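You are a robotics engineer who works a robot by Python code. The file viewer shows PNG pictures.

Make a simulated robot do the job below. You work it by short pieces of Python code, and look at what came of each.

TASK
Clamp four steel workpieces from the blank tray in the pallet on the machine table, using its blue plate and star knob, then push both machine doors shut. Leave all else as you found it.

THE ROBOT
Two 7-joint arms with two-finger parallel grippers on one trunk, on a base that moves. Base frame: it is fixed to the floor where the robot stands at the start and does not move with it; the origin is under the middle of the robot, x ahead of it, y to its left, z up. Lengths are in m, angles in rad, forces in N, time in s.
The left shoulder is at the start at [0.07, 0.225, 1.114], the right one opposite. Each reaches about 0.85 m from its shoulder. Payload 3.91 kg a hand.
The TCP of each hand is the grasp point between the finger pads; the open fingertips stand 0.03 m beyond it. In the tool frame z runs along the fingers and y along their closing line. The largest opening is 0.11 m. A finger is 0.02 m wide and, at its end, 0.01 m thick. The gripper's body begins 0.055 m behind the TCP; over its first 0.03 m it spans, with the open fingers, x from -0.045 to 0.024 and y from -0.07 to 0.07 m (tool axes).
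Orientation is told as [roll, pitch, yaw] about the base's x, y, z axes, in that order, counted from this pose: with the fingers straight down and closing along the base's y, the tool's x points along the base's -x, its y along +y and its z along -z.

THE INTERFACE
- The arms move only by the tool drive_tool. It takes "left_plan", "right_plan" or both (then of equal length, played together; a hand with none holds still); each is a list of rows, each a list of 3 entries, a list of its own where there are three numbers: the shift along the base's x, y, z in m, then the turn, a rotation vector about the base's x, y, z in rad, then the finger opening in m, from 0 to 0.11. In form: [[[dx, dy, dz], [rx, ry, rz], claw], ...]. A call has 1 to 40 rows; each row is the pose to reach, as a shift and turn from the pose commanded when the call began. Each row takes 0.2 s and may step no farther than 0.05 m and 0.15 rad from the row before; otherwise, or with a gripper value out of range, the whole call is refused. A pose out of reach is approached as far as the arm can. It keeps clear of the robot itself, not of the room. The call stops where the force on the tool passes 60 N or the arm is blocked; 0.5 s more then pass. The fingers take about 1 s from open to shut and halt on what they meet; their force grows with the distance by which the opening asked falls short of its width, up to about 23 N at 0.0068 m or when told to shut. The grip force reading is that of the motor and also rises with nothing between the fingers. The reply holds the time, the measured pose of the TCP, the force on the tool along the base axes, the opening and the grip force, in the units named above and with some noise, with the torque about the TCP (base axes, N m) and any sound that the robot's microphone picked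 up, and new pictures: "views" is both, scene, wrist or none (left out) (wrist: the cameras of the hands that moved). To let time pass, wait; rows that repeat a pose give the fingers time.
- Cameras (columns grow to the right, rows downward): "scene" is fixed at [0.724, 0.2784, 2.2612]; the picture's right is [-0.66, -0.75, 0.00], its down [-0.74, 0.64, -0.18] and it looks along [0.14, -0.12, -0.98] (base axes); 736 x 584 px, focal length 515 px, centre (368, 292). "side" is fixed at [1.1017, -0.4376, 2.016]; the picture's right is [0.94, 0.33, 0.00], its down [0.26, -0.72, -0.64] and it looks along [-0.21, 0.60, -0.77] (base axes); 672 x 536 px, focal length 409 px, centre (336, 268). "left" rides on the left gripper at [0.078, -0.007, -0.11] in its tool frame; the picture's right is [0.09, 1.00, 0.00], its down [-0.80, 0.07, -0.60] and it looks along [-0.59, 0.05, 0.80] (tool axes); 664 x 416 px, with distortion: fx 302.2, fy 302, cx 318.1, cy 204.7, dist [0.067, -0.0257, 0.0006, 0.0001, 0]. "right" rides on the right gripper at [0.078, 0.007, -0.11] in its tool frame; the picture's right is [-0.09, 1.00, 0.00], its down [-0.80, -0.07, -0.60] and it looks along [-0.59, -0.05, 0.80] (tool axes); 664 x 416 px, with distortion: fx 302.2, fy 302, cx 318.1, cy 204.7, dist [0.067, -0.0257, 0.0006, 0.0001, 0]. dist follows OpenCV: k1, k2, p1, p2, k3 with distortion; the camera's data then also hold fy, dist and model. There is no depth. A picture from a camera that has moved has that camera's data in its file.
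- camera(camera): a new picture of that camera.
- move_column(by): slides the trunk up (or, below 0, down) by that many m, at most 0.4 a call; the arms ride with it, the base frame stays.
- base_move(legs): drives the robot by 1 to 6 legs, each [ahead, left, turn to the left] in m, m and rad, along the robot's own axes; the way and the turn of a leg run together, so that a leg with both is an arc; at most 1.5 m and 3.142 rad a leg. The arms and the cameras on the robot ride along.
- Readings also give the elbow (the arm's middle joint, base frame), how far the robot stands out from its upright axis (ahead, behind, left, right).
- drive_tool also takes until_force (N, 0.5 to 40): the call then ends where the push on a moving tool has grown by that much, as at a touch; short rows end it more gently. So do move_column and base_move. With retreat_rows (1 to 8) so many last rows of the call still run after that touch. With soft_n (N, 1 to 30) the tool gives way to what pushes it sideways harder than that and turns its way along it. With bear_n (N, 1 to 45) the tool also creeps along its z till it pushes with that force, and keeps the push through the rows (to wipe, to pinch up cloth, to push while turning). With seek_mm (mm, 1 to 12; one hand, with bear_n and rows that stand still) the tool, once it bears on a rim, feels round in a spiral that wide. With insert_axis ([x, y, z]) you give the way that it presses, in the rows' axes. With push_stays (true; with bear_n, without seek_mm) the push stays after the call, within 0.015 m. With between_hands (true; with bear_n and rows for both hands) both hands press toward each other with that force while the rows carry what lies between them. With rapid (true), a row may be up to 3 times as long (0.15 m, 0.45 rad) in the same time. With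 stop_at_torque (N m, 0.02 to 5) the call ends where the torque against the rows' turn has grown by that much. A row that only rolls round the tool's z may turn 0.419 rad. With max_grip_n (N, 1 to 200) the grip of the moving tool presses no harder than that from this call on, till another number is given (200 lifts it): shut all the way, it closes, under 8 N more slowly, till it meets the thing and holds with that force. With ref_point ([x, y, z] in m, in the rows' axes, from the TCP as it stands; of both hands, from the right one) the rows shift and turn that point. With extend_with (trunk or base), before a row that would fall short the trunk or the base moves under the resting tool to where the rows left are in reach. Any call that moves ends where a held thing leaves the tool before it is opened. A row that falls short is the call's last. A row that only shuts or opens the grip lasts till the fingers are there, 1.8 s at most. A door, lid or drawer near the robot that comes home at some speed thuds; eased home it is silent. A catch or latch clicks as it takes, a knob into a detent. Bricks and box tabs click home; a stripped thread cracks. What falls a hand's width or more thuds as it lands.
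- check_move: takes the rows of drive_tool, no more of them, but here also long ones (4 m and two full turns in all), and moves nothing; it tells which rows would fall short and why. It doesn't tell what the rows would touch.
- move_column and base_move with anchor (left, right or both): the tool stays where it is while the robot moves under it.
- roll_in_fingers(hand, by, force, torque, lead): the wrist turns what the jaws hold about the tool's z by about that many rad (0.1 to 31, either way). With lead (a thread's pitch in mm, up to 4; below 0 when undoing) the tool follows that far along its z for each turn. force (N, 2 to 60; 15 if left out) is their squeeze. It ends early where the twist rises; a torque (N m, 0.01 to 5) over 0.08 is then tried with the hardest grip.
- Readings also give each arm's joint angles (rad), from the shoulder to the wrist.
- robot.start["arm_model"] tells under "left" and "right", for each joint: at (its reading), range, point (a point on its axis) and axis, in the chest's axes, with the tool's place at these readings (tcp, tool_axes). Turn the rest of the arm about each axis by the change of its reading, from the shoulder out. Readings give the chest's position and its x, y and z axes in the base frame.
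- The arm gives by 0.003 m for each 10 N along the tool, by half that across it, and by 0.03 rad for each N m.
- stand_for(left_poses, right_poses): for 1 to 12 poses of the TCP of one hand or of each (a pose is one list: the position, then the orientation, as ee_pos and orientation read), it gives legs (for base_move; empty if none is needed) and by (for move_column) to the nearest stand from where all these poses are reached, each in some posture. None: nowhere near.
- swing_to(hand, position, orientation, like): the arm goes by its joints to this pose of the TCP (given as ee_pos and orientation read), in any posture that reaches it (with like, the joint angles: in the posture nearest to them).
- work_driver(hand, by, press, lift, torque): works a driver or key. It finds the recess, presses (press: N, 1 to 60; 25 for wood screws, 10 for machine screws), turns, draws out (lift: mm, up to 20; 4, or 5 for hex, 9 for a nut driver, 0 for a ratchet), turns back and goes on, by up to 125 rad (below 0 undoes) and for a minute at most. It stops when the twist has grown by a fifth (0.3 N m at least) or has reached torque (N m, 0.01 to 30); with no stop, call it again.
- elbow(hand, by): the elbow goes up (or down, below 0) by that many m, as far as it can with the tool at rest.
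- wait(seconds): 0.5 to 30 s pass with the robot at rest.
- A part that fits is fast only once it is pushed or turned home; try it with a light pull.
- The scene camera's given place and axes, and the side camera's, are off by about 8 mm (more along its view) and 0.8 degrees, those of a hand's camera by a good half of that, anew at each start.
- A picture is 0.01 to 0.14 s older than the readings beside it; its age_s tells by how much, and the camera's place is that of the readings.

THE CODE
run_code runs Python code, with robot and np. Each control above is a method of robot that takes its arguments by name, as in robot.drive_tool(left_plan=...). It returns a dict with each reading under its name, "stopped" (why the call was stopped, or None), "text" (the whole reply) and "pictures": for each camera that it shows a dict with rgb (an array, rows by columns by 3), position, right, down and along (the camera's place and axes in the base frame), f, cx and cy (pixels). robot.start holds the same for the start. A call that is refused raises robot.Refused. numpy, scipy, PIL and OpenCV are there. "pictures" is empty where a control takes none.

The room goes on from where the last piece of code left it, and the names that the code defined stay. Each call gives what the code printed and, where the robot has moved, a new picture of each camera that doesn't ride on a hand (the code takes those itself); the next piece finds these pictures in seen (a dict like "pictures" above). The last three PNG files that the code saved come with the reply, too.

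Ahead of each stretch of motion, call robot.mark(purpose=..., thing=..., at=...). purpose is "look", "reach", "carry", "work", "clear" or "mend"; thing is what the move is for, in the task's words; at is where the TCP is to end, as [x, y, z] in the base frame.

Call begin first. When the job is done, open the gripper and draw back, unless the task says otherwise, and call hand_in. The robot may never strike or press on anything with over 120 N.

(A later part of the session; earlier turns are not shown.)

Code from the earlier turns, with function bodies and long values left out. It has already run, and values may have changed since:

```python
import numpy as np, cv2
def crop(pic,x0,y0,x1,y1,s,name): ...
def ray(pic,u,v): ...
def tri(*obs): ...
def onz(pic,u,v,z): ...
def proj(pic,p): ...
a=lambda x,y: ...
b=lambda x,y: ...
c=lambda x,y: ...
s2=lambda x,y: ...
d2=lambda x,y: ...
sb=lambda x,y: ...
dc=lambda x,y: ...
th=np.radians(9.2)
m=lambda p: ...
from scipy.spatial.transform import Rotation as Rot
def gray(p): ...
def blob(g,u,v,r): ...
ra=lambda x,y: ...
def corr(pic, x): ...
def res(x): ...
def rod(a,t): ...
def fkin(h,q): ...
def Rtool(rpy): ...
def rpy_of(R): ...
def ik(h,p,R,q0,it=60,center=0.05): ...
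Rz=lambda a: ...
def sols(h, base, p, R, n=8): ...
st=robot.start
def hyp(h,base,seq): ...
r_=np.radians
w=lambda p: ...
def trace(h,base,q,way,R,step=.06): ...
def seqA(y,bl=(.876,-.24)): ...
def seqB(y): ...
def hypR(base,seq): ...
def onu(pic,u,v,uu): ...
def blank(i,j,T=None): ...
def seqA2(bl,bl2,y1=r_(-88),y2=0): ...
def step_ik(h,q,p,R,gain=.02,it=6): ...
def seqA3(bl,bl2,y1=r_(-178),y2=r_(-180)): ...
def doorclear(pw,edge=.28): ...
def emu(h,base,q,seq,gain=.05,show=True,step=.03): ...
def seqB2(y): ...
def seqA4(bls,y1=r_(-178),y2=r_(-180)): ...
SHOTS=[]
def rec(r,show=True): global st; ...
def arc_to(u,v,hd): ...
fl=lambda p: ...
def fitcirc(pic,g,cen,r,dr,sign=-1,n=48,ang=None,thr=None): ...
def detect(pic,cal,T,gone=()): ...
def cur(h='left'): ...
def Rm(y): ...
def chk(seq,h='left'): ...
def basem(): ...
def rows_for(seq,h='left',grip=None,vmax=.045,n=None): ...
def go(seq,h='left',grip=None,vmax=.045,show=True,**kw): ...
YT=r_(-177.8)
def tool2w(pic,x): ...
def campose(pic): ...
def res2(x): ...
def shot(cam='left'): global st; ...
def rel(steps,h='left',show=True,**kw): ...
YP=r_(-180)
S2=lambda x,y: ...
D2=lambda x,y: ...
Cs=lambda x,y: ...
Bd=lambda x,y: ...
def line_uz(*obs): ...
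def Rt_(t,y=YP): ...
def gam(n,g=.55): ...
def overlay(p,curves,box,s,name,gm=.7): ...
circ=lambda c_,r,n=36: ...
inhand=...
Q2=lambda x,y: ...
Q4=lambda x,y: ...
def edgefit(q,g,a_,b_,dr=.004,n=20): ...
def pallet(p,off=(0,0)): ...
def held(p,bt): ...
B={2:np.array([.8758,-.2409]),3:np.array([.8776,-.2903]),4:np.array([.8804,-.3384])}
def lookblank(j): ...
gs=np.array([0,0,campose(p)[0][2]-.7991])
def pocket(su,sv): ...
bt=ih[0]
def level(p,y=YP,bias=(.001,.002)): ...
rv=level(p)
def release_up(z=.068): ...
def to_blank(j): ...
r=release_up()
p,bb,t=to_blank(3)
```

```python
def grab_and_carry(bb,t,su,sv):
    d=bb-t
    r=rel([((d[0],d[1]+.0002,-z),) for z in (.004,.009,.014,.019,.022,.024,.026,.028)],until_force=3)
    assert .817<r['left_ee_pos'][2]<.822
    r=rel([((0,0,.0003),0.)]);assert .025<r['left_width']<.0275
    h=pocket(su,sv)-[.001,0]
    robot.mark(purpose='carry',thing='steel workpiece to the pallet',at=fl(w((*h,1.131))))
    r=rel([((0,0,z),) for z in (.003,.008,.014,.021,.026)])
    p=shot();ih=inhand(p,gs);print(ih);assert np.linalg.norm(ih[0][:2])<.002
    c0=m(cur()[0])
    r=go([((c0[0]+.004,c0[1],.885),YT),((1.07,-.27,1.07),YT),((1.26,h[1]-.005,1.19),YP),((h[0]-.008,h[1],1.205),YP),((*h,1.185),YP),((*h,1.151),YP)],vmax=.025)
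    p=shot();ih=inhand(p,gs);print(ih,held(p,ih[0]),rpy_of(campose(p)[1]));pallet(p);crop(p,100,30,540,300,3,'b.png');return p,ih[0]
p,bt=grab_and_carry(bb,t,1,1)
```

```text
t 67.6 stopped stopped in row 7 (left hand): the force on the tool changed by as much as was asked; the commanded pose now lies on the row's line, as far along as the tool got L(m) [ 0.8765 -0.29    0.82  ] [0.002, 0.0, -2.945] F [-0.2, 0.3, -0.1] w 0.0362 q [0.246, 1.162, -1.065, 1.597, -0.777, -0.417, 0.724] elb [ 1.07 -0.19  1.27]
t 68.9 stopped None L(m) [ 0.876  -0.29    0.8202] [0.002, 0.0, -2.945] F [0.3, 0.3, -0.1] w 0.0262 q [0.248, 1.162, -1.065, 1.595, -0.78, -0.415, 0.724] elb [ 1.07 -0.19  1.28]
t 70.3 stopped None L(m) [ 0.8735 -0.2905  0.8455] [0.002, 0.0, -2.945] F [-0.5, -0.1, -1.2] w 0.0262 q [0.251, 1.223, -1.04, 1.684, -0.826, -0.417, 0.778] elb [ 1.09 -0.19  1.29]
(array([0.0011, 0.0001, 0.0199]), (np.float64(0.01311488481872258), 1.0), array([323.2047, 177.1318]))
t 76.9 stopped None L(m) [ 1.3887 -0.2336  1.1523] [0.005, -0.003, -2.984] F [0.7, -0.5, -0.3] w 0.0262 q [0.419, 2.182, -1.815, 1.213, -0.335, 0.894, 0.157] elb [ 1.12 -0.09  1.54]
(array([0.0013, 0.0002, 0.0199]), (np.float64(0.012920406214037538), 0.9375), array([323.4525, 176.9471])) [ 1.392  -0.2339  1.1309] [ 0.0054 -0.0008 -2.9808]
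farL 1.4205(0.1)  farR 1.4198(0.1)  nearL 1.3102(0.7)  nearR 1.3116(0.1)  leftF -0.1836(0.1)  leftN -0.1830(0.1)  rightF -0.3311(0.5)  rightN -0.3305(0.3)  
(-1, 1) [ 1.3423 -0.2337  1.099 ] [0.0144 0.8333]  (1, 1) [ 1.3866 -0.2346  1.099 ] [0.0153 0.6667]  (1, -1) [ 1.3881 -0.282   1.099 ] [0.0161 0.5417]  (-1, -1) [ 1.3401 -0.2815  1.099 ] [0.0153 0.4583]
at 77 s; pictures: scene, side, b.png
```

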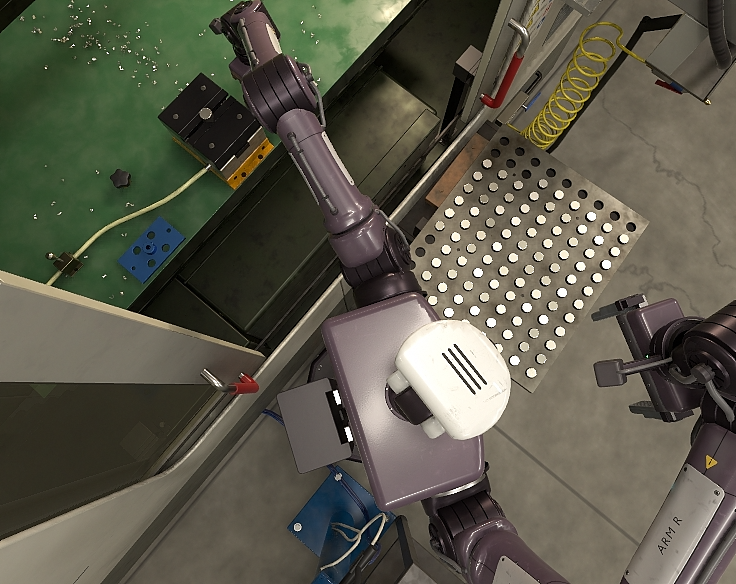

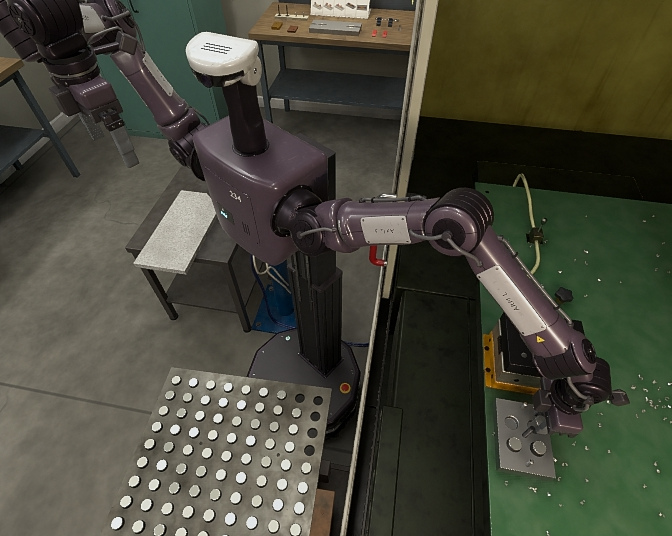

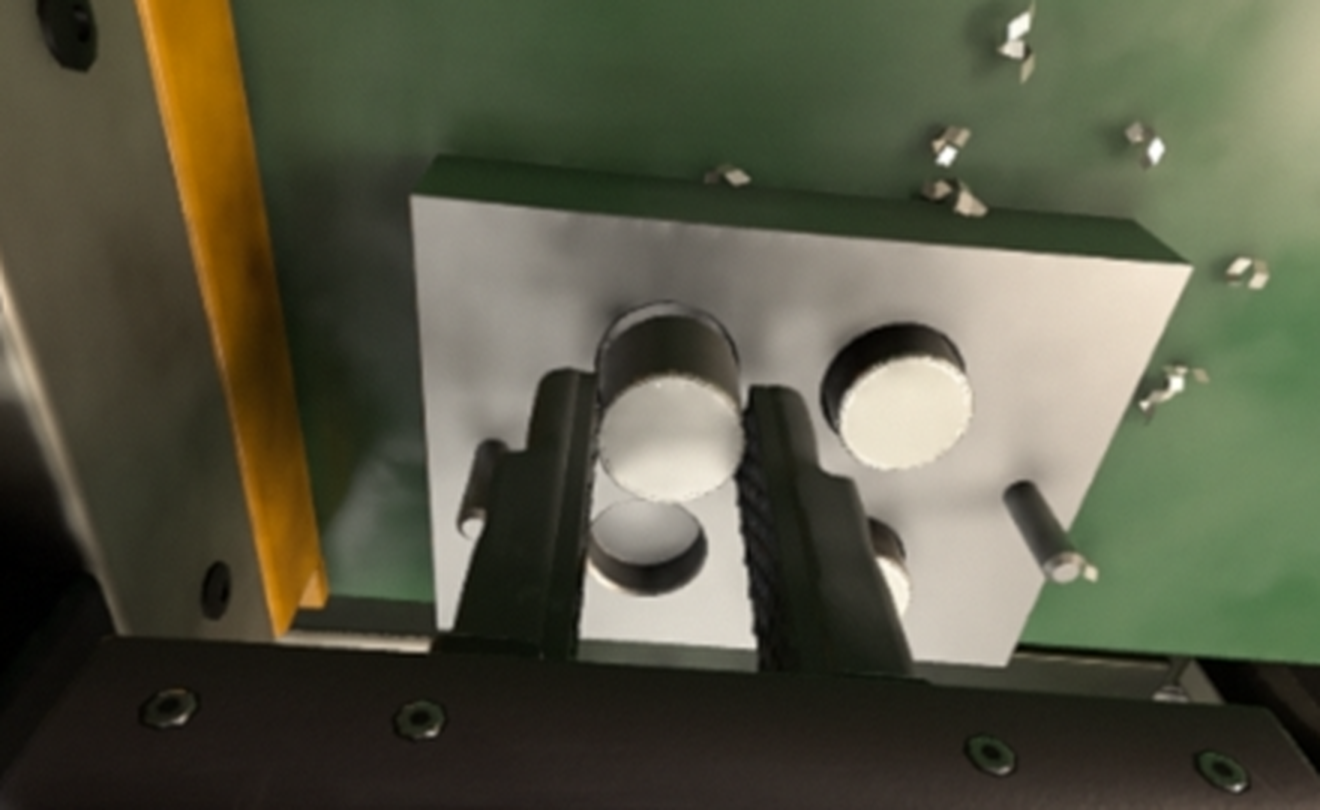

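```python
def lower_in(du,dv):
    r=rel([((du,dv,-z),) for z in (.002,.005,.008,.012,.016,.019,.021,.023,.025)],until_force=7)
    p=shot();print(inhand(p,gs),held(p,bt),r['left_moment'],r.get('heard'));pallet(p);crop(p,100,30,540,300,3,'b.png');return r
r=lower_in(-.0028,.0004)
if r['left_ee_pos'][2]<1.1345:
    release_up();p=shot();crop(p,160,30,480,270,4,'c.png')
    p,bb,t=to_blank(4);crop(p,160,80,480,280,3,'a.png')
```

```text
t 79.6 stopped stopped in row 9 (left hand): the force on the tool changed by as much as was asked; the commanded pose now lies on the row's line, as far along as the tool got L(m) [ 1.3859 -0.2334  1.1298] [0.006, 0.001, -2.984] F [-0.8, -0.7, 0.6] w 0.0262 q [0.454, 2.147, -1.847, 1.211, -0.325, 0.855, 0.162] elb [ 1.13 -0.09  1.53]
(array([0.0013, 0.0002, 0.0199]), (np.float64(0.012907900767245154), 0.8958333333333334), array([323.4638, 176.8732])) [ 1.3879 -0.2337  1.1099] [-0.03, -0.02, -0.05] None
farL 1.4188(0.1)  farR 1.4179(0.1)  nearL 1.3099(2.4)  nearR 1.3096(2.4)  leftF -0.1838(0.1)  leftN -0.1831(1.4)  rightF -0.3316(0.9)  rightN -0.3307(1.2)  
(-1, 1) [ 1.3406 -0.2332  1.099 ] [0.0149 0.75  ]  (1, 1) [ 1.3887 -0.2337  1.099 ] [0.0142 0.625 ]  (1, -1) [ 1.3874 -0.2814  1.099 ] [0.0149 0.7292]  (-1, -1) [ 1.3395 -0.2807  1.099 ] [0.0154 0.6458]  
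t 81.4 stopped None L(m) [ 1.3857 -0.2339  1.1993] [0.005, -0.002, -2.982] F [0.0, 0.0, 0.0] w 0.0359 q [0.351, 2.271, -1.751, 1.239, -0.363, 0.963, 0.143] elb [ 1.11 -0.09  1.56]
every row is in reach
t 85.3 stopped None L(m) [ 0.8821 -0.3365  0.8404] [-0.004, 0.002, -2.946] F [0.2, 0.3, 0.8] w 0.0359 q [0.351, 1.173, -1.049, 1.515, -0.885, -0.339, 0.698] elb [ 1.07 -0.2   1.28]
blank [ 0.8797 -0.3361  0.7991] (np.float64(0.01329013958872574), 1.0) tcp [ 0.8826 -0.3364  0.8407] [-0.0046  0.0022 -2.9473]
at 85 s; pictures: scene, side, b.png, c.png, a.png
```

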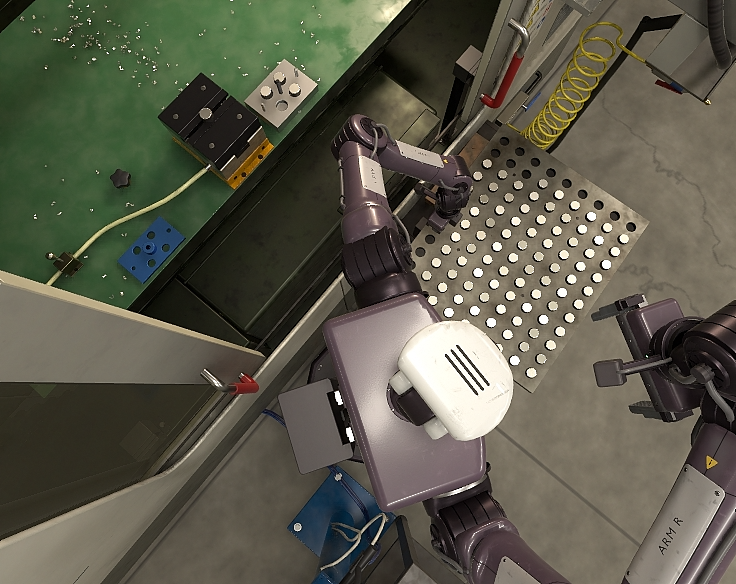

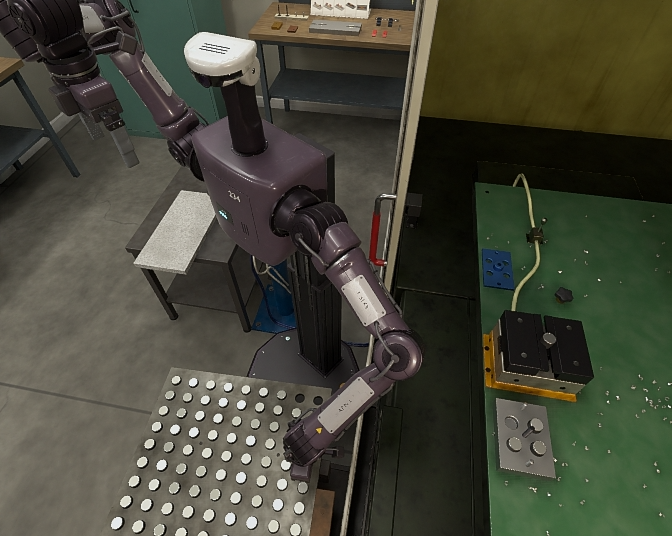

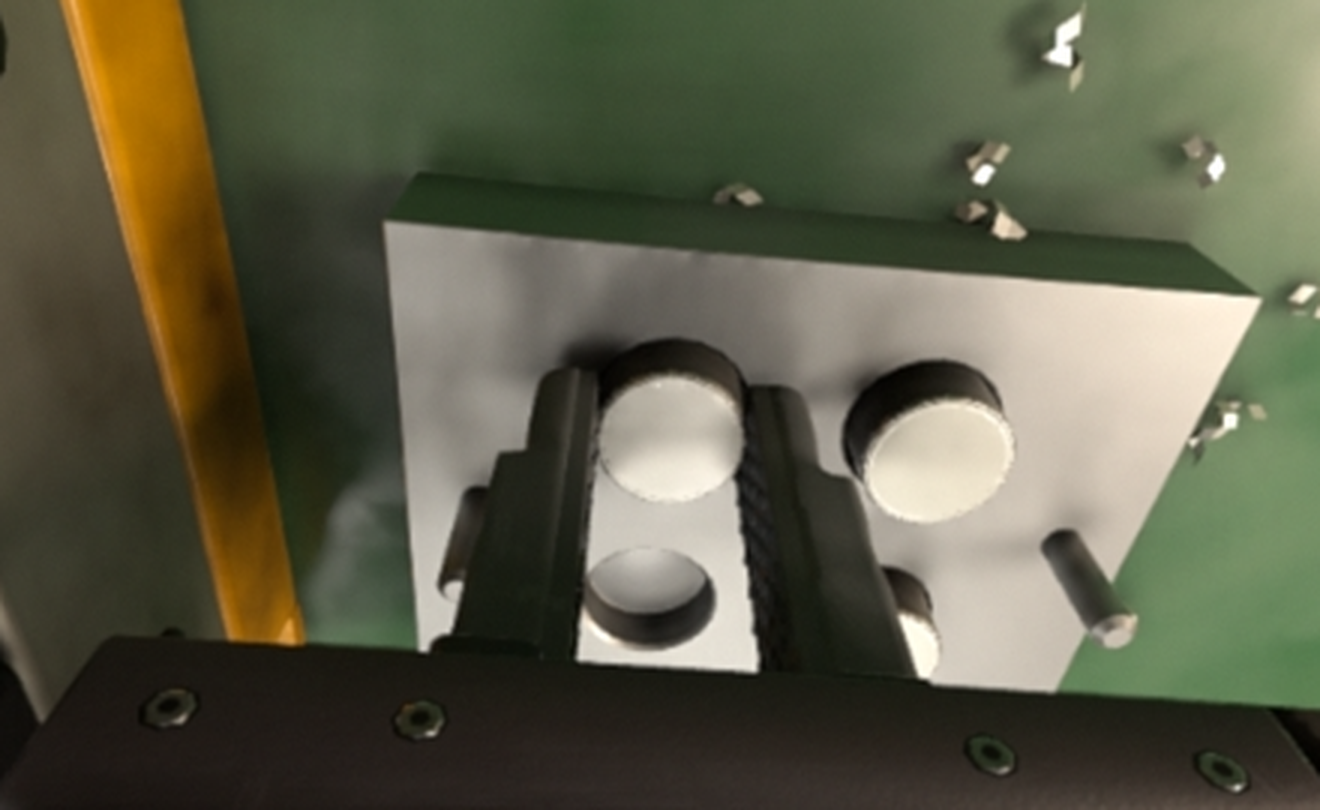

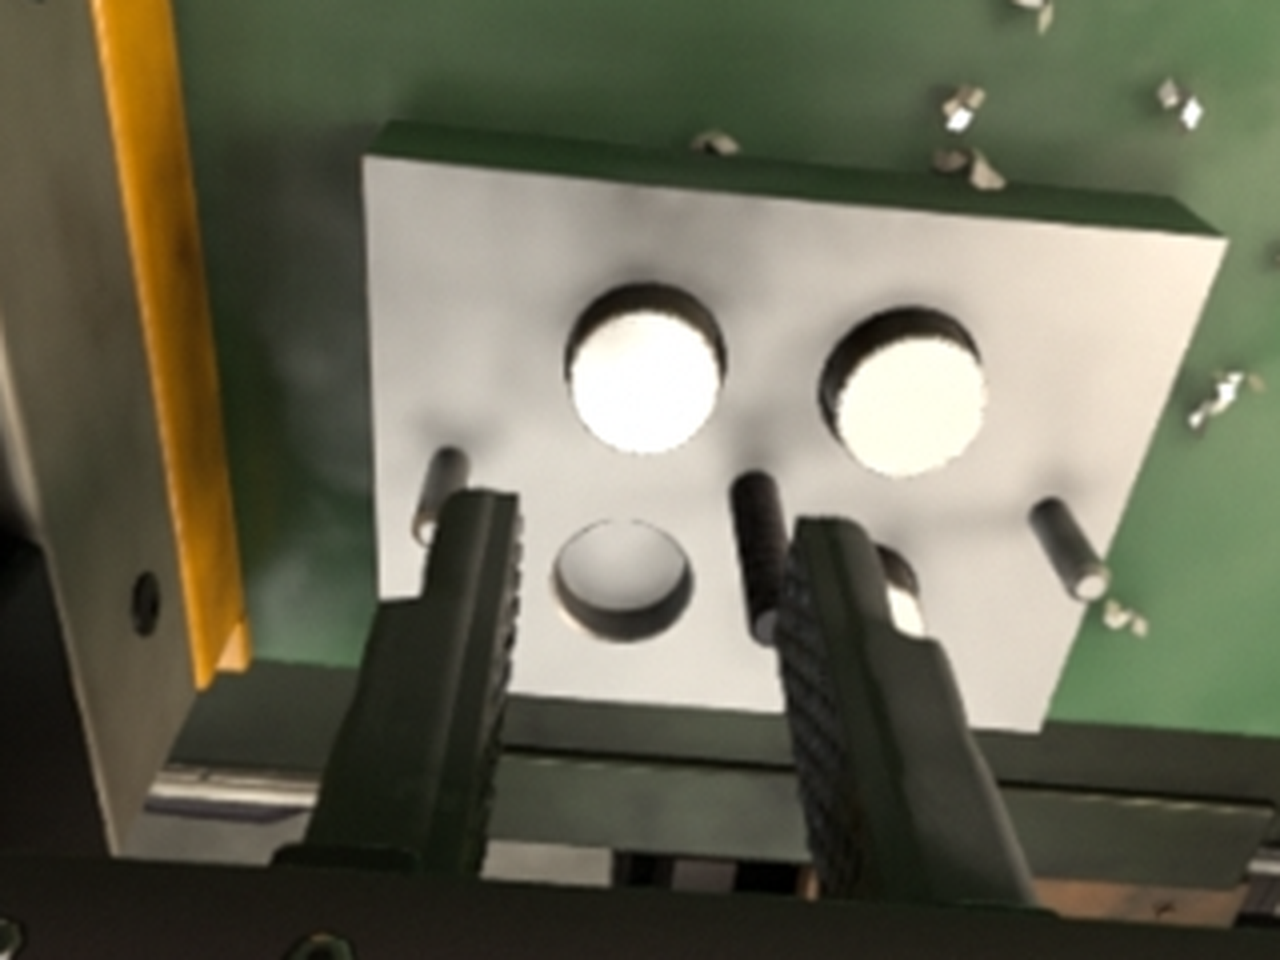

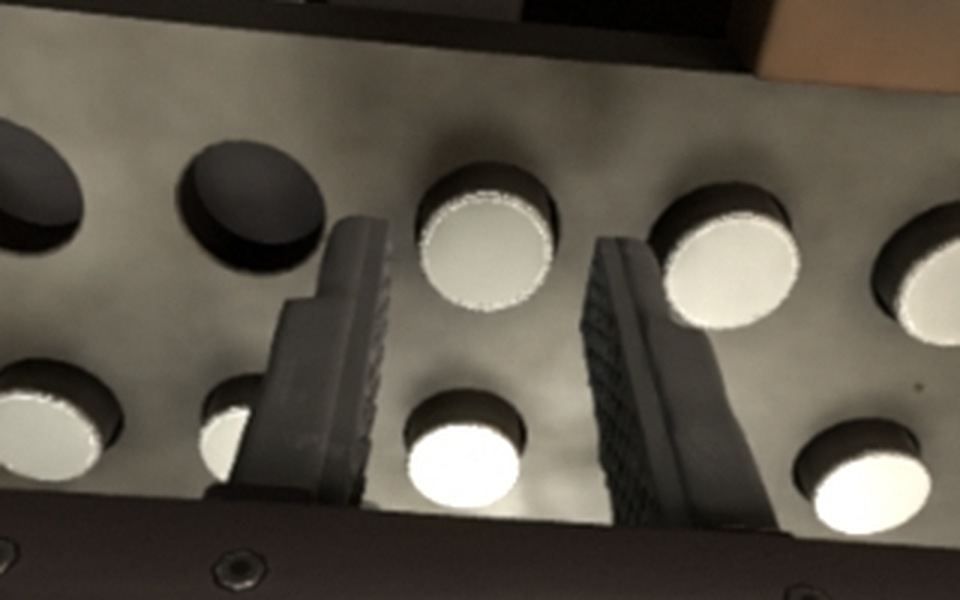

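```python
p,bt=grab_and_carry(bb+[.0005,0,0],t,-1,1)
```

```text
t 87.1 stopped stopped in row 6 (left hand): the force on the tool changed by as much as was asked; the commanded pose now lies on the row's line, as far along as the tool got L(m) [ 0.8793 -0.3351  0.8198] [-0.003, 0.003, -2.938] F [0.8, 1.2, 0.4] w 0.0357 q [0.346, 1.114, -1.063, 1.44, -0.852, -0.344, 0.668] elb [ 1.06 -0.2   1.27]
t 87.8 stopped None L(m) [ 0.8791 -0.338   0.8196] [-0.003, 0.001, -2.938] F [0.1, 0.2, -0.2] w 0.026 q [0.347, 1.112, -1.061, 1.436, -0.853, -0.342, 0.667] elb [ 1.06 -0.2   1.26]
t 89.2 stopped None L(m) [ 0.8778 -0.3377  0.8455] [-0.003, 0.001, -2.938] F [0.1, -0.2, -1.2] w 0.026 q [0.353, 1.173, -1.037, 1.529, -0.902, -0.346, 0.719] elb [ 1.07 -0.2   1.28]
(array([0.0013, 0.    , 0.0199]), (np.float64(0.013277826648055121), 0.9583333333333334), array([323.1777, 176.8911]))
t 95.3 stopped None L(m) [ 1.3399 -0.2338  1.151 ] [0.002, 0.001, -2.987] F [0.3, 0.0, -0.3] w 0.026 q [0.408, 2.295, -1.712, 1.445, -0.421, 0.764, 0.162] elb [ 1.11 -0.08  1.57]
(array([ 0.0012, -0.    ,  0.0199]), (np.float64(0.013347737004694283), 0.6875), array([323.086 , 176.9998])) [ 1.342  -0.2345  1.1307] [ 0.0009  0.0026 -2.9843]
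farL 1.4166(3.0)  farR 1.4186(0.1)  nearL 1.3110(1.3)  nearR 1.3102(0.1)  leftF -0.1839(0.1)  leftN -0.1833(0.1)  rightF -0.3317(0.1)  rightN -0.3311(0.5)  
(-1, 1) [ 1.3403 -0.2338  1.099 ] [0.0154 0.625 ]  (1, 1) [ 1.3868 -0.2343  1.099 ] [0.0139 0.9375]  (1, -1) [ 1.388 -0.282  1.099] [0.0154 0.8333]  (-1, -1) [ 1.3405 -0.2813  1.099 ] [0.0151 0.6875]
at 95 s; pictures: scene, side, b.png
```

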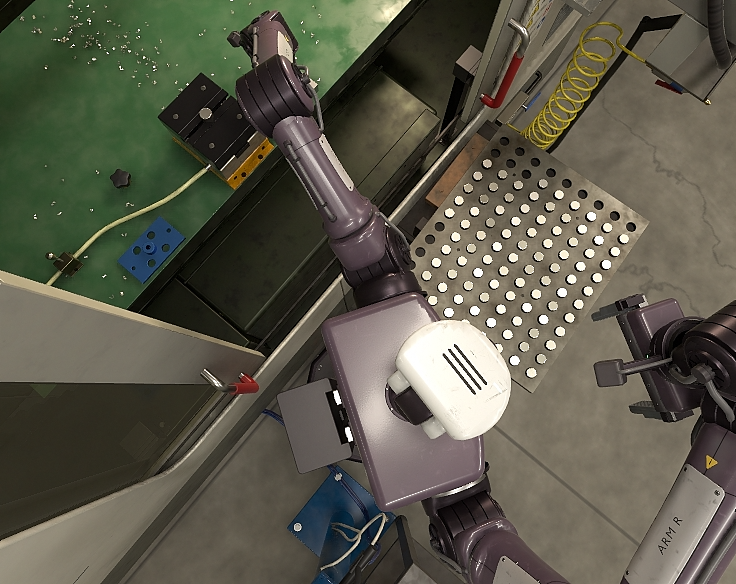

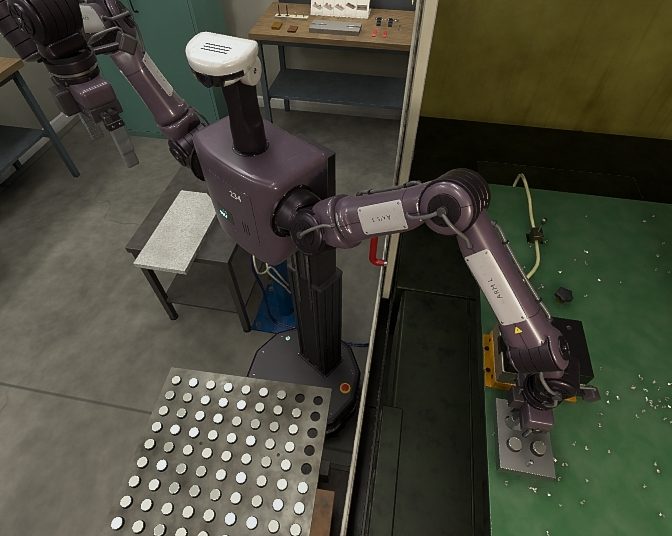

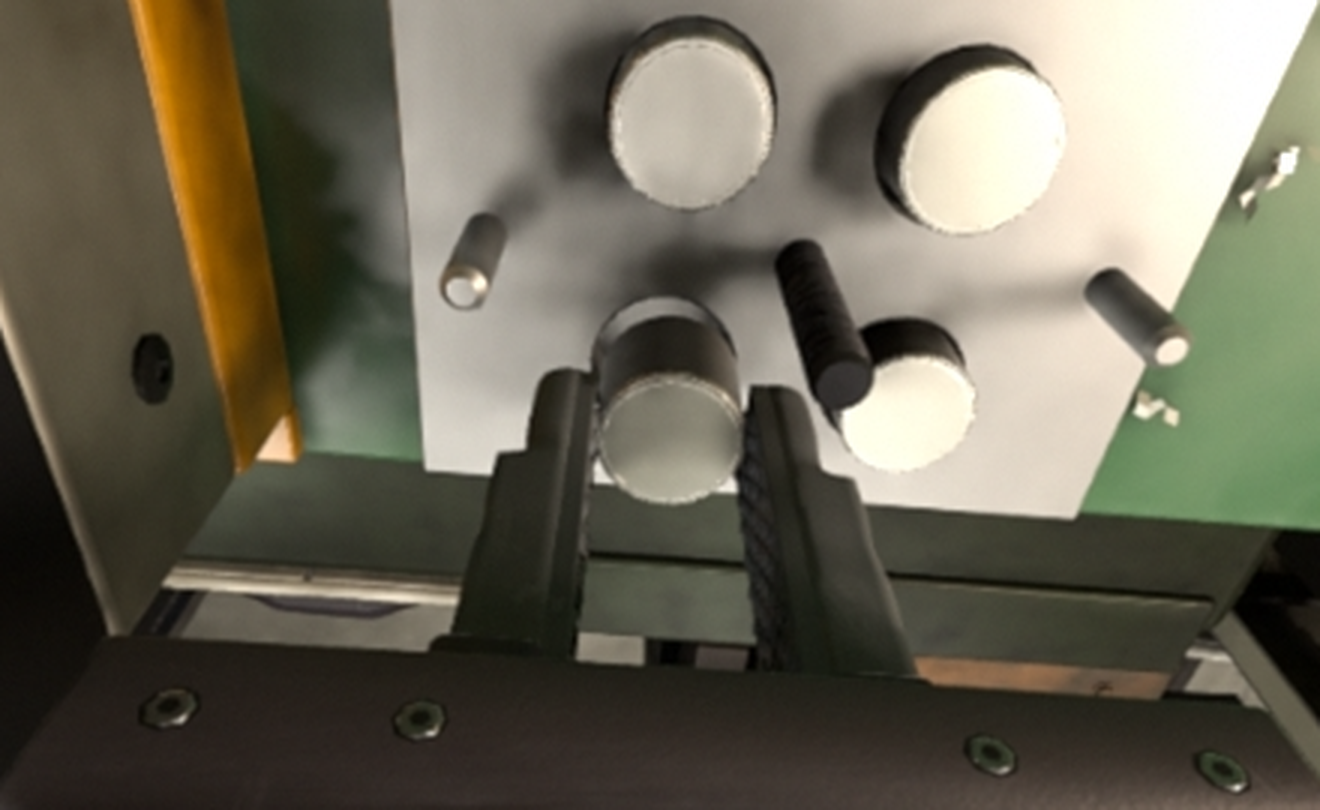

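```python
PV2=SHOTS[-1]
r=lower_in(-.0013,.0008)
q0=np.array(st['left_joint angles']);bm=basem();print(bm)
def seqB3(y,zc=1.275):
    return [((1.35,-.05,zc),y),((1.35,.1,zc),y),((1.348,.2338,1.2),y),((1.348,.2338,1.105),y),((1.348,.2338,1.18),y),((1.355,.11,zc),y),((1.364,-.2578,zc),y),((1.364,-.2578,1.14),y),((1.364,-.2578,zc),y),((1.47,.04,zc),y),((1.514,.152,1.2),y),((1.514,.152,1.11),y),((1.514,.152,1.2),y),((1.48,.07,zc),y),((1.364,-.2578,zc),y),((1.364,-.2578,1.15),y)]
qq=emu('left',bm,q0,[((1.34,-.234,1.275),YP)])[-1]
for hd in (-122,-115,-110,-105,-100):
    print(hd,emu('left',(bm[0],bm[1],r_(hd),bm[3]),qq,seqB3(YP),show=False)[:4])
emu('left',bm,qq,seqB3(YP))
```

```text
t 98.0 stopped stopped in row 9 (left hand): the force on the tool changed by as much as was asked; the commanded pose now lies on the row's line, as far along as the tool got L(m) [ 1.3383 -0.2328  1.1299] [0.002, 0.001, -2.987] F [-0.5, -0.5, -0.6] w 0.026 q [0.436, 2.255, -1.744, 1.438, -0.405, 0.73, 0.168] elb [ 1.12 -0.08  1.56]
(array([ 0.0003, -0.0004,  0.0199]), (np.float64(0.014254136317412784), 0.6458333333333334), array([322.2303, 178.3776])) [ 1.3409 -0.2334  1.1089] [0.0, 0.06, 0.0] None
farL 1.4191(2.6)  farR 1.4188(0.1)  nearL 1.3120(1.3)  nearR 1.3110(0.0)  leftF -0.1845(0.1)  leftN -0.1838(0.1)  rightF -0.3315(0.5)  rightN -0.3307(1.0)  
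(-1, 1) [ 1.3392 -0.2334  1.099 ] [0.0155 0.4375]  (1, 1) [ 1.3869 -0.2349  1.099 ] [0.0139 0.875 ]  (1, -1) [ 1.3887 -0.2816  1.099 ] [0.0149 0.75  ]  (-1, -1) [ 1.3408 -0.2815  1.099 ] [0.0153 0.6875]  
(np.float64(0.720368362197451), np.float64(0.1657589296085189), np.float64(-2.1345702911834783), np.float64(1.4012))
[ 1.34  -0.234  1.275] [ 0.26  2.49 -1.58  1.43 -0.5   1.01  0.12] err 0.000 sv 0.114 elbow [ 1.07 -0.06  1.62] j5 [ 1.28 -0.23  1.5 ]
-122 (-0.0, 0.063, 0.021, 0.197)
-115 (-0.0, 0.069, 0.021, 0.159)
-110 (-0.0, 0.068, 0.043, 0.158)
-105 (-0.0, 0.065, 0.061, 0.124)
-100 (-0.0, 0.059, 0.048, 0.091)
[ 1.35  -0.05   1.275] [ 0.88  2.57 -1.64  1.17 -1.47  0.72 -0.84] err 0.037 sv 0.071 elbow [1.13 0.05 1.55] j5 [ 1.36 -0.11  1.52]
[1.35  0.1   1.275] [ 0.89  2.57 -2.14  0.86 -1.47  1.07 -1.35] err 0.061 sv 0.036 elbow [1.13 0.06 1.55] j5 [1.41 0.03 1.51]
[1.348  0.2338 1.2   ] [ 1.32  2.57 -2.57  0.39 -1.47  1.13 -1.73] err 0.053 sv 0.023 elbow [1.15 0.1  1.45] j5 [1.42 0.18 1.42]
[1.348  0.2338 1.105 ] [ 1.68  2.53 -2.55  0.07 -1.47  0.92 -1.84] err 0.047 sv 0.030 elbow [1.15 0.09 1.36] j5 [1.42 0.2  1.34]
[1.348  0.2338 1.18  ] [ 1.39  2.57 -2.57  0.34 -1.47  1.09 -1.75] err 0.053 sv 0.023 elbow [1.15 0.1  1.43] j5 [1.42 0.19 1.4 ]
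[1.355 0.11  1.275] [ 0.91  2.57 -2.17  0.83 -1.47  1.08 -1.38] err 0.057 sv 0.034 elbow [1.13 0.06 1.54] j5 [1.41 0.04 1.51]
[ 1.364  -0.2578  1.275 ] [ 0.56  2.23 -1.34  1.   -1.34  0.81 -0.5 ] err 0.000 sv 0.059 elbow [ 1.13 -0.07  1.55] j5 [ 1.32 -0.28  1.52]
[ 1.364  -0.2578  1.14  ] [ 0.85  2.12 -1.65  1.11 -1.06  0.62 -0.3 ] err 0.000 sv 0.079 elbow [ 1.16 -0.06  1.49] j5 [ 1.32 -0.27  1.39]
[ 1.364  -0.2578  1.275 ] [ 0.49  2.27 -1.38  1.05 -1.22  0.88 -0.41] err 0.000 sv 0.065 elbow [ 1.12 -0.07  1.56] j5 [ 1.31 -0.28  1.51]
[1.47  0.04  1.275] [ 0.82  2.41 -2.26  0.79 -0.9   1.2  -0.82] err 0.000 sv 0.055 elbow [1.14 0.02 1.54] j5 [ 1.42 -0.01  1.49]
[1.514 0.152 1.2  ] [ 1.13  2.46 -2.57  0.65 -0.63  1.13 -0.78] err 0.030 sv 0.048 elbow [1.15 0.06 1.48] j5 [1.43 0.1  1.42]
[1.514 0.152 1.11 ] [ 1.47  2.4  -2.57  0.39 -0.96  0.97 -1.11] err 0.036 sv 0.027 elbow [1.17 0.06 1.41] j5 [1.44 0.09 1.35]
[1.514 0.152 1.2  ] [ 1.18  2.44 -2.57  0.57 -0.76  1.15 -0.9 ] err 0.029 sv 0.040 elbow [1.16 0.06 1.47] j5 [1.44 0.09 1.42]
[1.48  0.07  1.275] [ 0.9   2.38 -2.4   0.66 -0.87  1.28 -0.86] err 0.000 sv 0.047 elbow [1.15 0.02 1.52] j5 [1.43 0.02 1.49]
[ 1.364  -0.2578  1.275 ] [ 0.47  2.28 -1.4   1.07 -1.17  0.91 -0.38] err 0.000 sv 0.068 elbow [ 1.12 -0.07  1.56] j5 [ 1.31 -0.28  1.51]
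[ 1.364  -0.2578  1.15  ] [ 0.74  2.14 -1.63  1.15 -0.97  0.69 -0.23] err 0.000 sv 0.083 elbow [ 1.15 -0.07  1.51] j5 [ 1.32 -0.27  1.4 ]
at 98 s; pictures: scene, side, b.png
```

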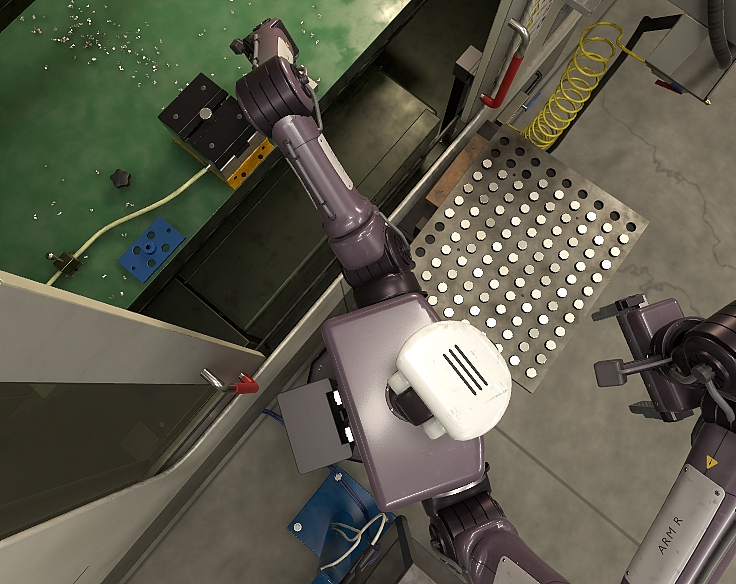

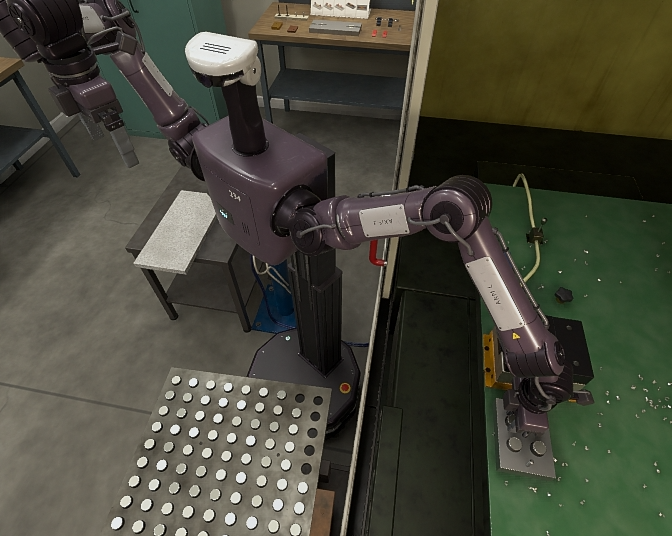

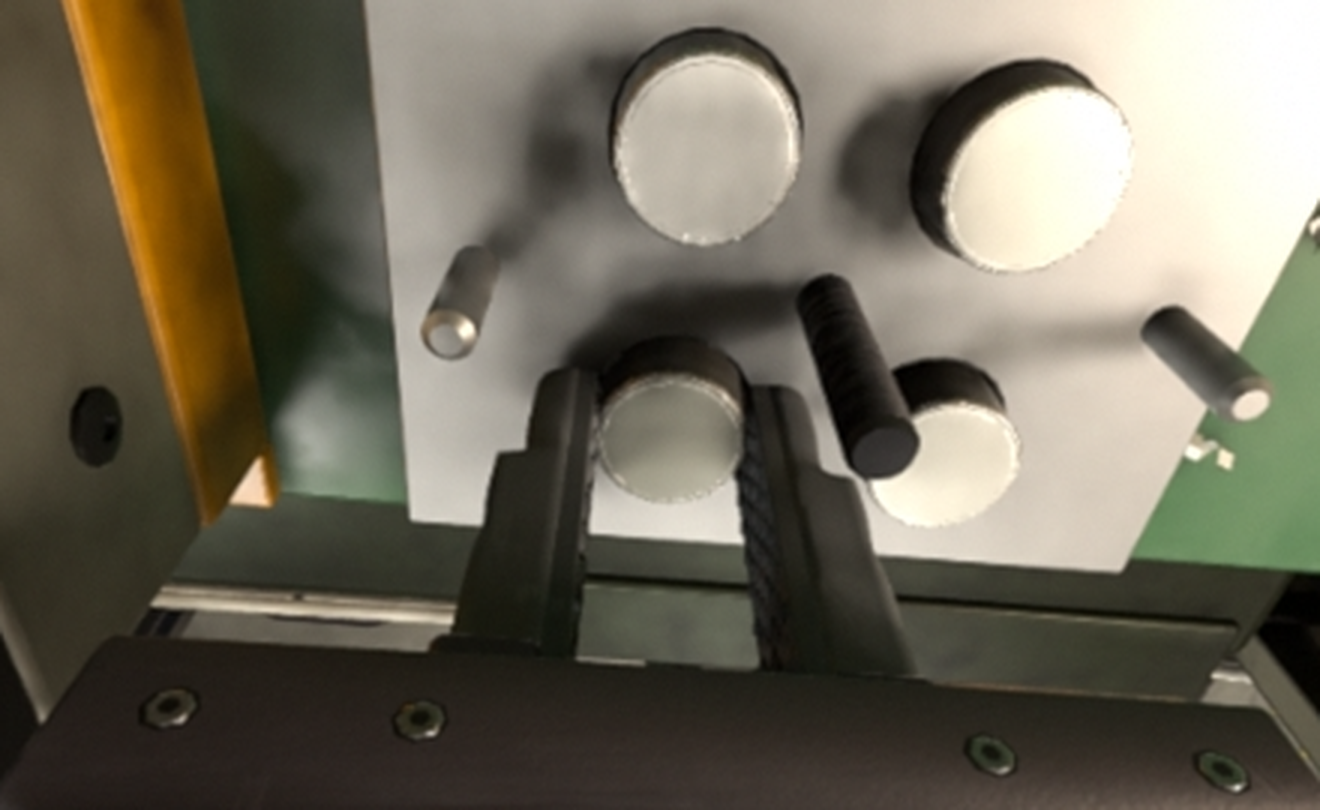

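```python
robot.mark(purpose='clear',thing='steel workpiece in the pallet',at=fl(cur()[0]+[0,0,.15]))
rel([((0,0,0),.036)]+[((0,0,z),) for z in (.01,.035,.075,.115,.14,.15)])
p=shot();PV3=p;crop(p,160,10,480,250,4,'c.png')
qq=np.array(st['left_joint angles']);bm=basem()
for hd in (-112,-107,-102,-97,-92):
    base=(bm[0],bm[1],r_(hd),bm[3]);Rb=Rz(base[2]);o=np.array([base[0],base[1],base[3]])
    for like in ([0.2,2.4,-2.45,1.7,.55,.7,0],[-.1,2.3,-2.4,1.7,.85,.65,0]):
        q1,e,ps=ik('left',Rb.T@(np.array([1.348,.2338,1.22])-o),Rb.T@Rtool([0,0,YP]),like,center=0)
        path=np.array([Rb@fkin('left',qq+(q1-qq)*s)[0]+o for s in np.linspace(0,1,5)])
        print(hd,q1.round(2),round(e,4),[emu('left',base,q1,seqB3(YP)[2:],gain=g,show=False)[:4] for g in (.005,.05)])
    print(path.round(3).tolist())
```

```text
t 101.2 stopped None L(m) [ 1.3362 -0.2337  1.282 ] [0.001, -0.001, -2.987] F [-0.1, -0.1, -0.2] w 0.0362 q [0.267, 2.52, -1.592, 1.44, -0.496, 1.018, 0.112] elb [ 1.06 -0.06  1.62]
-112 [ 0.47  2.57 -2.57  1.59  0.23  0.87 -0.31] 0.0488 [(-0.0, 0.024, 0.035, 0.17), (-0.0, 0.024, 0.035, 0.17)]
-112 [ 0.47  2.57 -2.57  1.59  0.23  0.87 -0.31] 0.0488 [(-0.0, 0.024, 0.035, 0.17), (-0.0, 0.024, 0.035, 0.17)]
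[[1.4, -0.112, 1.283], [1.413, -0.032, 1.257], [1.408, 0.049, 1.233], [1.388, 0.127, 1.213], [1.352, 0.199, 1.198]]
-107 [ 0.32  2.53 -2.57  1.65  0.43  0.82 -0.18] 0.0002 [(-0.0, 0.0, 0.059, 0.176), (0.0, 0.0, 0.059, 0.176)]
-107 [ 0.32  2.53 -2.57  1.65  0.43  0.82 -0.18] 0.0005 [(-0.0, 0.0, 0.059, 0.176), (0.0, 0.0, 0.059, 0.176)]
[[1.421, -0.051, 1.283], [1.426, 0.025, 1.253], [1.414, 0.101, 1.232], [1.387, 0.172, 1.221], [1.348, 0.233, 1.22]]
-102 [ 0.13  2.45 -2.47  1.71  0.59  0.76 -0.07] 0.0 [(-0.0, 0.0, 0.041, 0.209), (-0.0, 0.0, 0.054, 0.208)]
-102 [ 0.03  2.32 -2.56  1.67  0.87  0.69  0.07] 0.0 [(-0.0, 0.0, 0.041, 0.209), (-0.0, 0.0, 0.054, 0.208)]
[[1.438, 0.01, 1.283], [1.438, 0.073, 1.235], [1.42, 0.136, 1.208], [1.388, 0.192, 1.202], [1.348, 0.234, 1.22]]
-97 [-0.    2.47 -2.3   1.77  0.59  0.74 -0.06] 0.0 [(-0.0, 0.016, 0.028, 0.205), (-0.0, 0.016, 0.033, 0.205)]
-97 [-0.13  2.36 -2.35  1.74  0.85  0.67  0.07] 0.0 [(-0.0, 0.016, 0.028, 0.206), (-0.0, 0.016, 0.033, 0.205)]
[[1.448, 0.074, 1.283], [1.442, 0.119, 1.239], [1.42, 0.165, 1.213], [1.387, 0.205, 1.206], [1.348, 0.234, 1.22]]
-92 [-0.13  2.5  -2.13  1.83  0.6   0.72 -0.03] 0.0 [(-0.0, 0.037, 0.046, 0.18), (-0.0, 0.037, 0.046, 0.178)]
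-92 [-0.28  2.41 -2.17  1.8   0.84  0.66  0.08] 0.0 [(-0.0, 0.037, 0.046, 0.18), (-0.0, 0.037, 0.046, 0.178)]
[[1.454, 0.137, 1.283], [1.444, 0.166, 1.245], [1.42, 0.195, 1.219], [1.386, 0.219, 1.211], [1.348, 0.234, 1.22]]
at 101 s; pictures: scene, side, c.png
```

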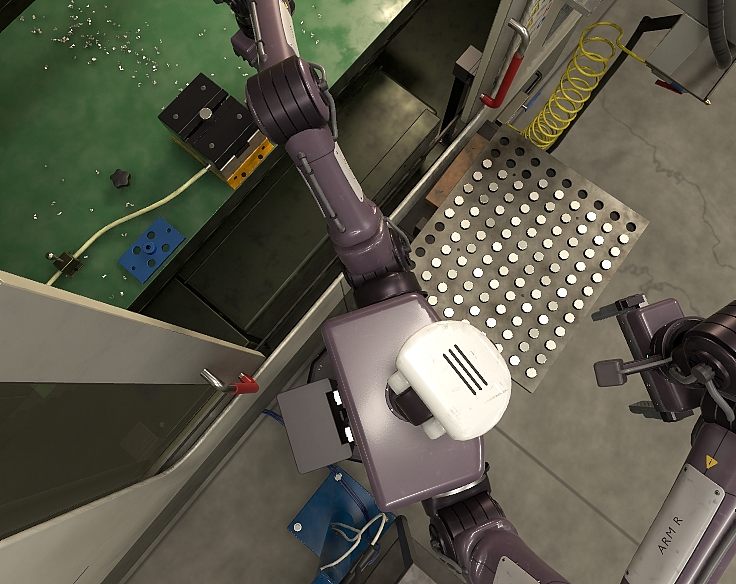

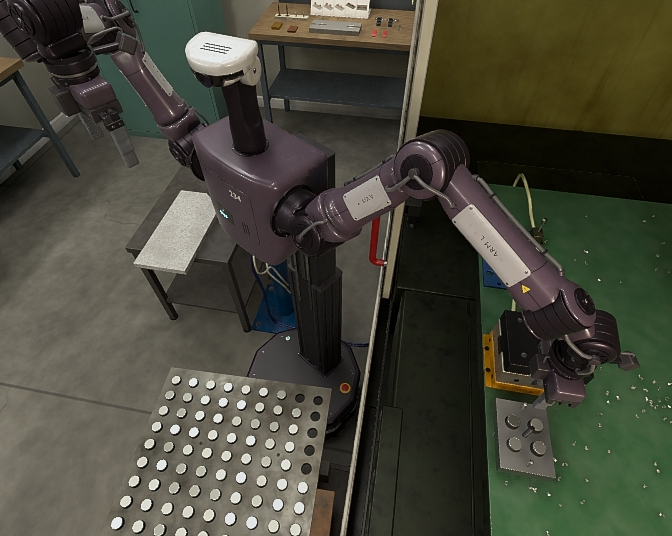

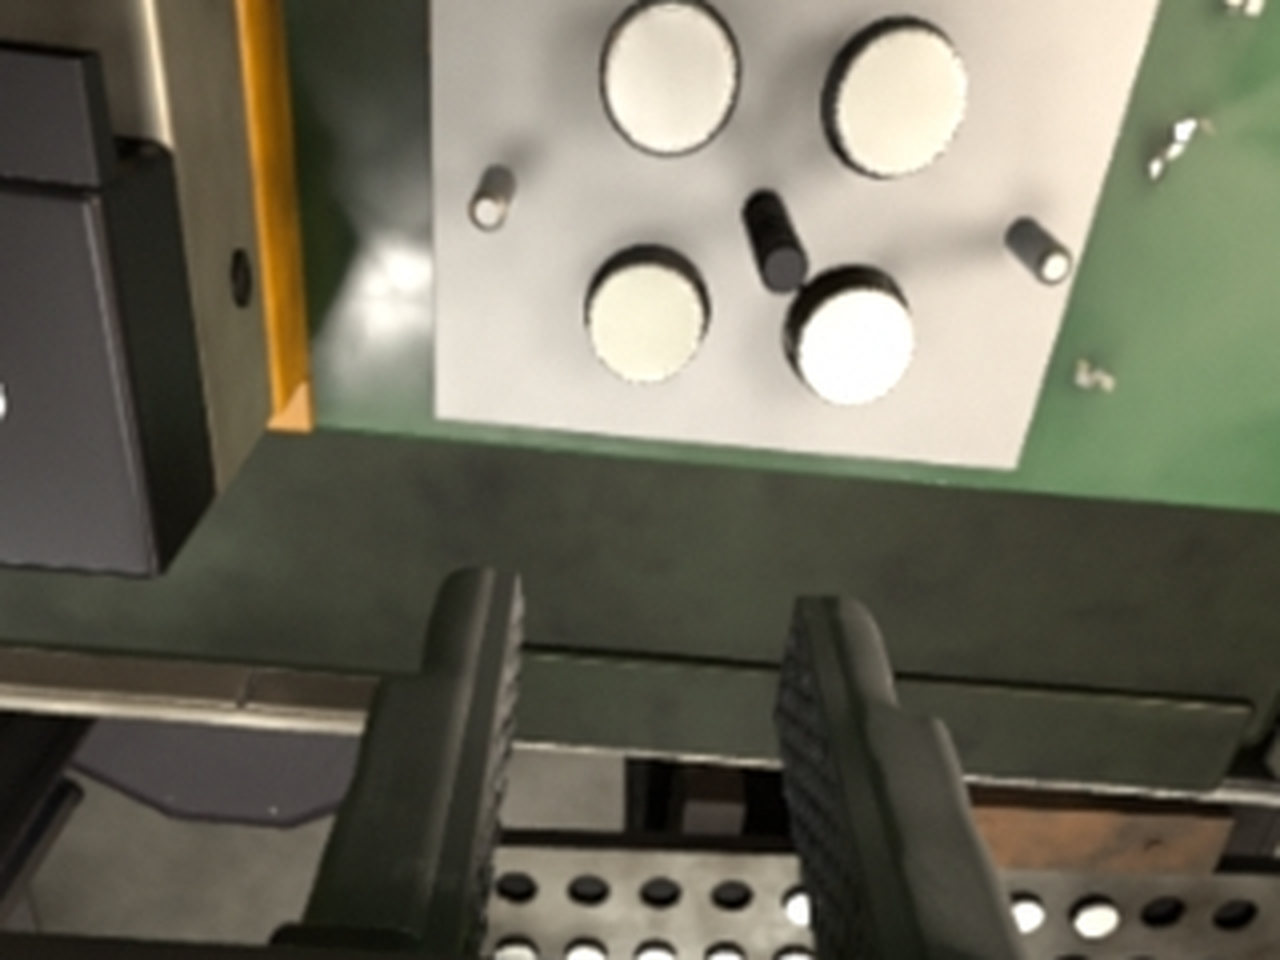

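```python
base=(bm[0],bm[1],r_(-103),bm[3]);Rb=Rz(base[2]);o=np.array([base[0],base[1],base[3]])
q1,e,ps=ik('left',Rb.T@(np.array([1.35,.215,1.245])-o),Rb.T@Rtool([0,0,YP]),[0.1,2.45,-2.45,1.7,.65,.7,0],center=0);print(q1,e)
print(np.array([Rb@fkin('left',qq+(q1-qq)*s)[0]+o for s in np.linspace(0,1,9)]))
print(emu('left',base,q1,seqB3(YP,1.268)[2:]+[((1.364,-.2578,1.15),YP-1.5),((1.364,-.2578,1.15),YP),((1.364,-.2578,1.15),YP+1.5)],gain=.03))
```

```text
[ 0.0709  2.474  -2.4596  1.7023  0.67    0.8017  0.0017] 2.058556515183125e-16
[[ 1.4347 -0.002   1.2828]
 [ 1.4355  0.028   1.2651]
 [ 1.4325  0.0585  1.2509]
 [ 1.4258  0.0889  1.2402]
 [ 1.4157  0.1184  1.2334]
 [ 1.4026  0.1464  1.2305]
 [ 1.3869  0.1722  1.2315]
 [ 1.3692  0.1953  1.2364]
 [ 1.35    0.215   1.245 ]]
[1.348  0.2338 1.2   ] [ 0.17  2.39 -2.53  1.69  0.64  0.71 -0.05] err 0.000 sv 0.112 elbow [1.14 0.05 1.61] j5 [1.3  0.23 1.45]
[1.348  0.2338 1.105 ] [ 0.4   2.26 -2.57  1.65  0.46  0.56 -0.13] err 0.000 sv 0.106 elbow [1.17 0.08 1.56] j5 [1.31 0.23 1.36]
[1.348  0.2338 1.18  ] [ 0.24  2.41 -2.49  1.7   0.5   0.7  -0.13] err 0.000 sv 0.118 elbow [1.14 0.07 1.61] j5 [1.3  0.23 1.43]
[1.355 0.11  1.268] [-0.16  2.56 -2.17  1.78  0.69  0.82  0.23] err 0.000 sv 0.125 elbow [ 1.09 -0.02  1.64] j5 [1.3  0.12 1.51]
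[ 1.364  -0.2578  1.268 ] [-0.69  2.5  -1.39  1.2   1.06  0.9   1.34] err 0.000 sv 0.082 elbow [ 1.08 -0.14  1.58] j5 [ 1.35 -0.2   1.5 ]
[ 1.364  -0.2578  1.14  ] [-0.95  2.39 -1.19  1.23  0.88  0.68  1.23] err 0.000 sv 0.093 elbow [ 1.1  -0.17  1.52] j5 [ 1.35 -0.21  1.39]
[ 1.364  -0.2578  1.268 ] [-0.65  2.5  -1.36  1.22  0.97  0.93  1.29] err 0.000 sv 0.086 elbow [ 1.08 -0.13  1.58] j5 [ 1.35 -0.2   1.5 ]
[1.47  0.04  1.268] [-0.11  2.2  -2.19  1.12  1.11  0.9   0.81] err 0.000 sv 0.066 elbow [ 1.17 -0.01  1.57] j5 [1.43 0.08 1.5 ]
[1.514 0.152 1.2  ] [ 0.55  2.12 -2.56  0.89  0.7   1.06  0.38] err 0.000 sv 0.059 elbow [1.2  0.08 1.52] j5 [1.45 0.18 1.43]
[1.514 0.152 1.11 ] [ 0.78  2.05 -2.56  0.92  0.24  0.97  0.02] err 0.000 sv 0.059 elbow [1.21 0.09 1.48] j5 [1.45 0.15 1.34]
[1.514 0.152 1.2  ] [ 0.55  2.19 -2.36  0.99  0.27  1.09  0.04] err 0.000 sv 0.074 elbow [1.19 0.09 1.53] j5 [1.45 0.15 1.42]
[1.48  0.07  1.268] [ 0.18  2.36 -2.01  1.24  0.29  1.1   0.17] err 0.000 sv 0.101 elbow [1.15 0.04 1.6 ] j5 [1.41 0.08 1.49]
[ 1.364  -0.2578  1.268 ] [-0.34  2.49 -1.1   1.35  0.06  1.07  0.66] err 0.000 sv 0.114 elbow [ 1.1  -0.07  1.61] j5 [ 1.31 -0.22  1.49]
[ 1.364  -0.2578  1.15  ] [-0.5   2.3  -0.98  1.35  0.05  0.85  0.64] err 0.000 sv 0.108 elbow [ 1.13 -0.1   1.56] j5 [ 1.32 -0.22  1.39]
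[ 1.364  -0.2578  1.15  ] [-0.74  2.38 -1.11  1.31  0.57  0.79 -0.5 ] err 0.000 sv 0.104 elbow [ 1.11 -0.14  1.55] j5 [ 1.34 -0.21  1.39]
[ 1.364  -0.2578  1.15  ] [-0.45  2.28 -0.95  1.35 -0.06  0.85  0.57] err 0.000 sv 0.106 elbow [ 1.13 -0.09  1.56] j5 [ 1.32 -0.23  1.39]
[ 1.364  -0.2578  1.15  ] [-0.21  2.12 -0.79  1.29 -0.66  0.77  1.65] err 0.000 sv 0.077 elbow [ 1.17 -0.05  1.54] j5 [ 1.31 -0.25  1.39]
(0.0, 0.0, 0.054, 0.209, array([-0.2103,  2.122 , -0.7905,  1.2911, -0.6607,  0.7711,  1.6539]))
at 101 s; pictures: none, as the robot has not moved
```

```python
robot.mark(purpose='reach',thing='blue plate',at=fl(w((1.348,.234,1.11))))
r=rec(robot.base_move(legs=[[0,0,float(r_(-103)-basem()[2])]]));print(basem())
KV0=shot()
if not r['stopped']:
    r=rec(robot.swing_to(hand='left',position=fl(w((1.35,.215,1.245))),orientation=[0,0,float(YP+th)],like=fl(q1)))
    p=shot();BV0=p;crop(p,0,0,664,416,2,'a.png')
    print(chk(seqB3(YP,1.268)[2:]))
```

```text
t 102.8 stopped None L(m) [ 1.4339 -0.0045  1.2812] [-0.001, 0.002, -2.645] F [-0.2, 0.7, 0.6] w 0.0362 q [0.267, 2.52, -1.593, 1.442, -0.496, 1.016, 0.112] elb [1.12 0.07 1.63]
(np.float64(0.7209098946862951), np.float64(0.16597512989419488), np.float64(-1.7995702911834783), np.float64(1.4013))
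t 104.9 stopped None L(m) [1.3505 0.2158 1.2443] [-0.006, -0.004, -2.979] F [0.9, 0.2, 0.4] w 0.0362 q [0.084, 2.485, -2.456, 1.703, 0.644, 0.81, -0.014] elb [1.12 0.04 1.63]
every row is in reach
at 105 s; pictures: scene, side, a.png
```

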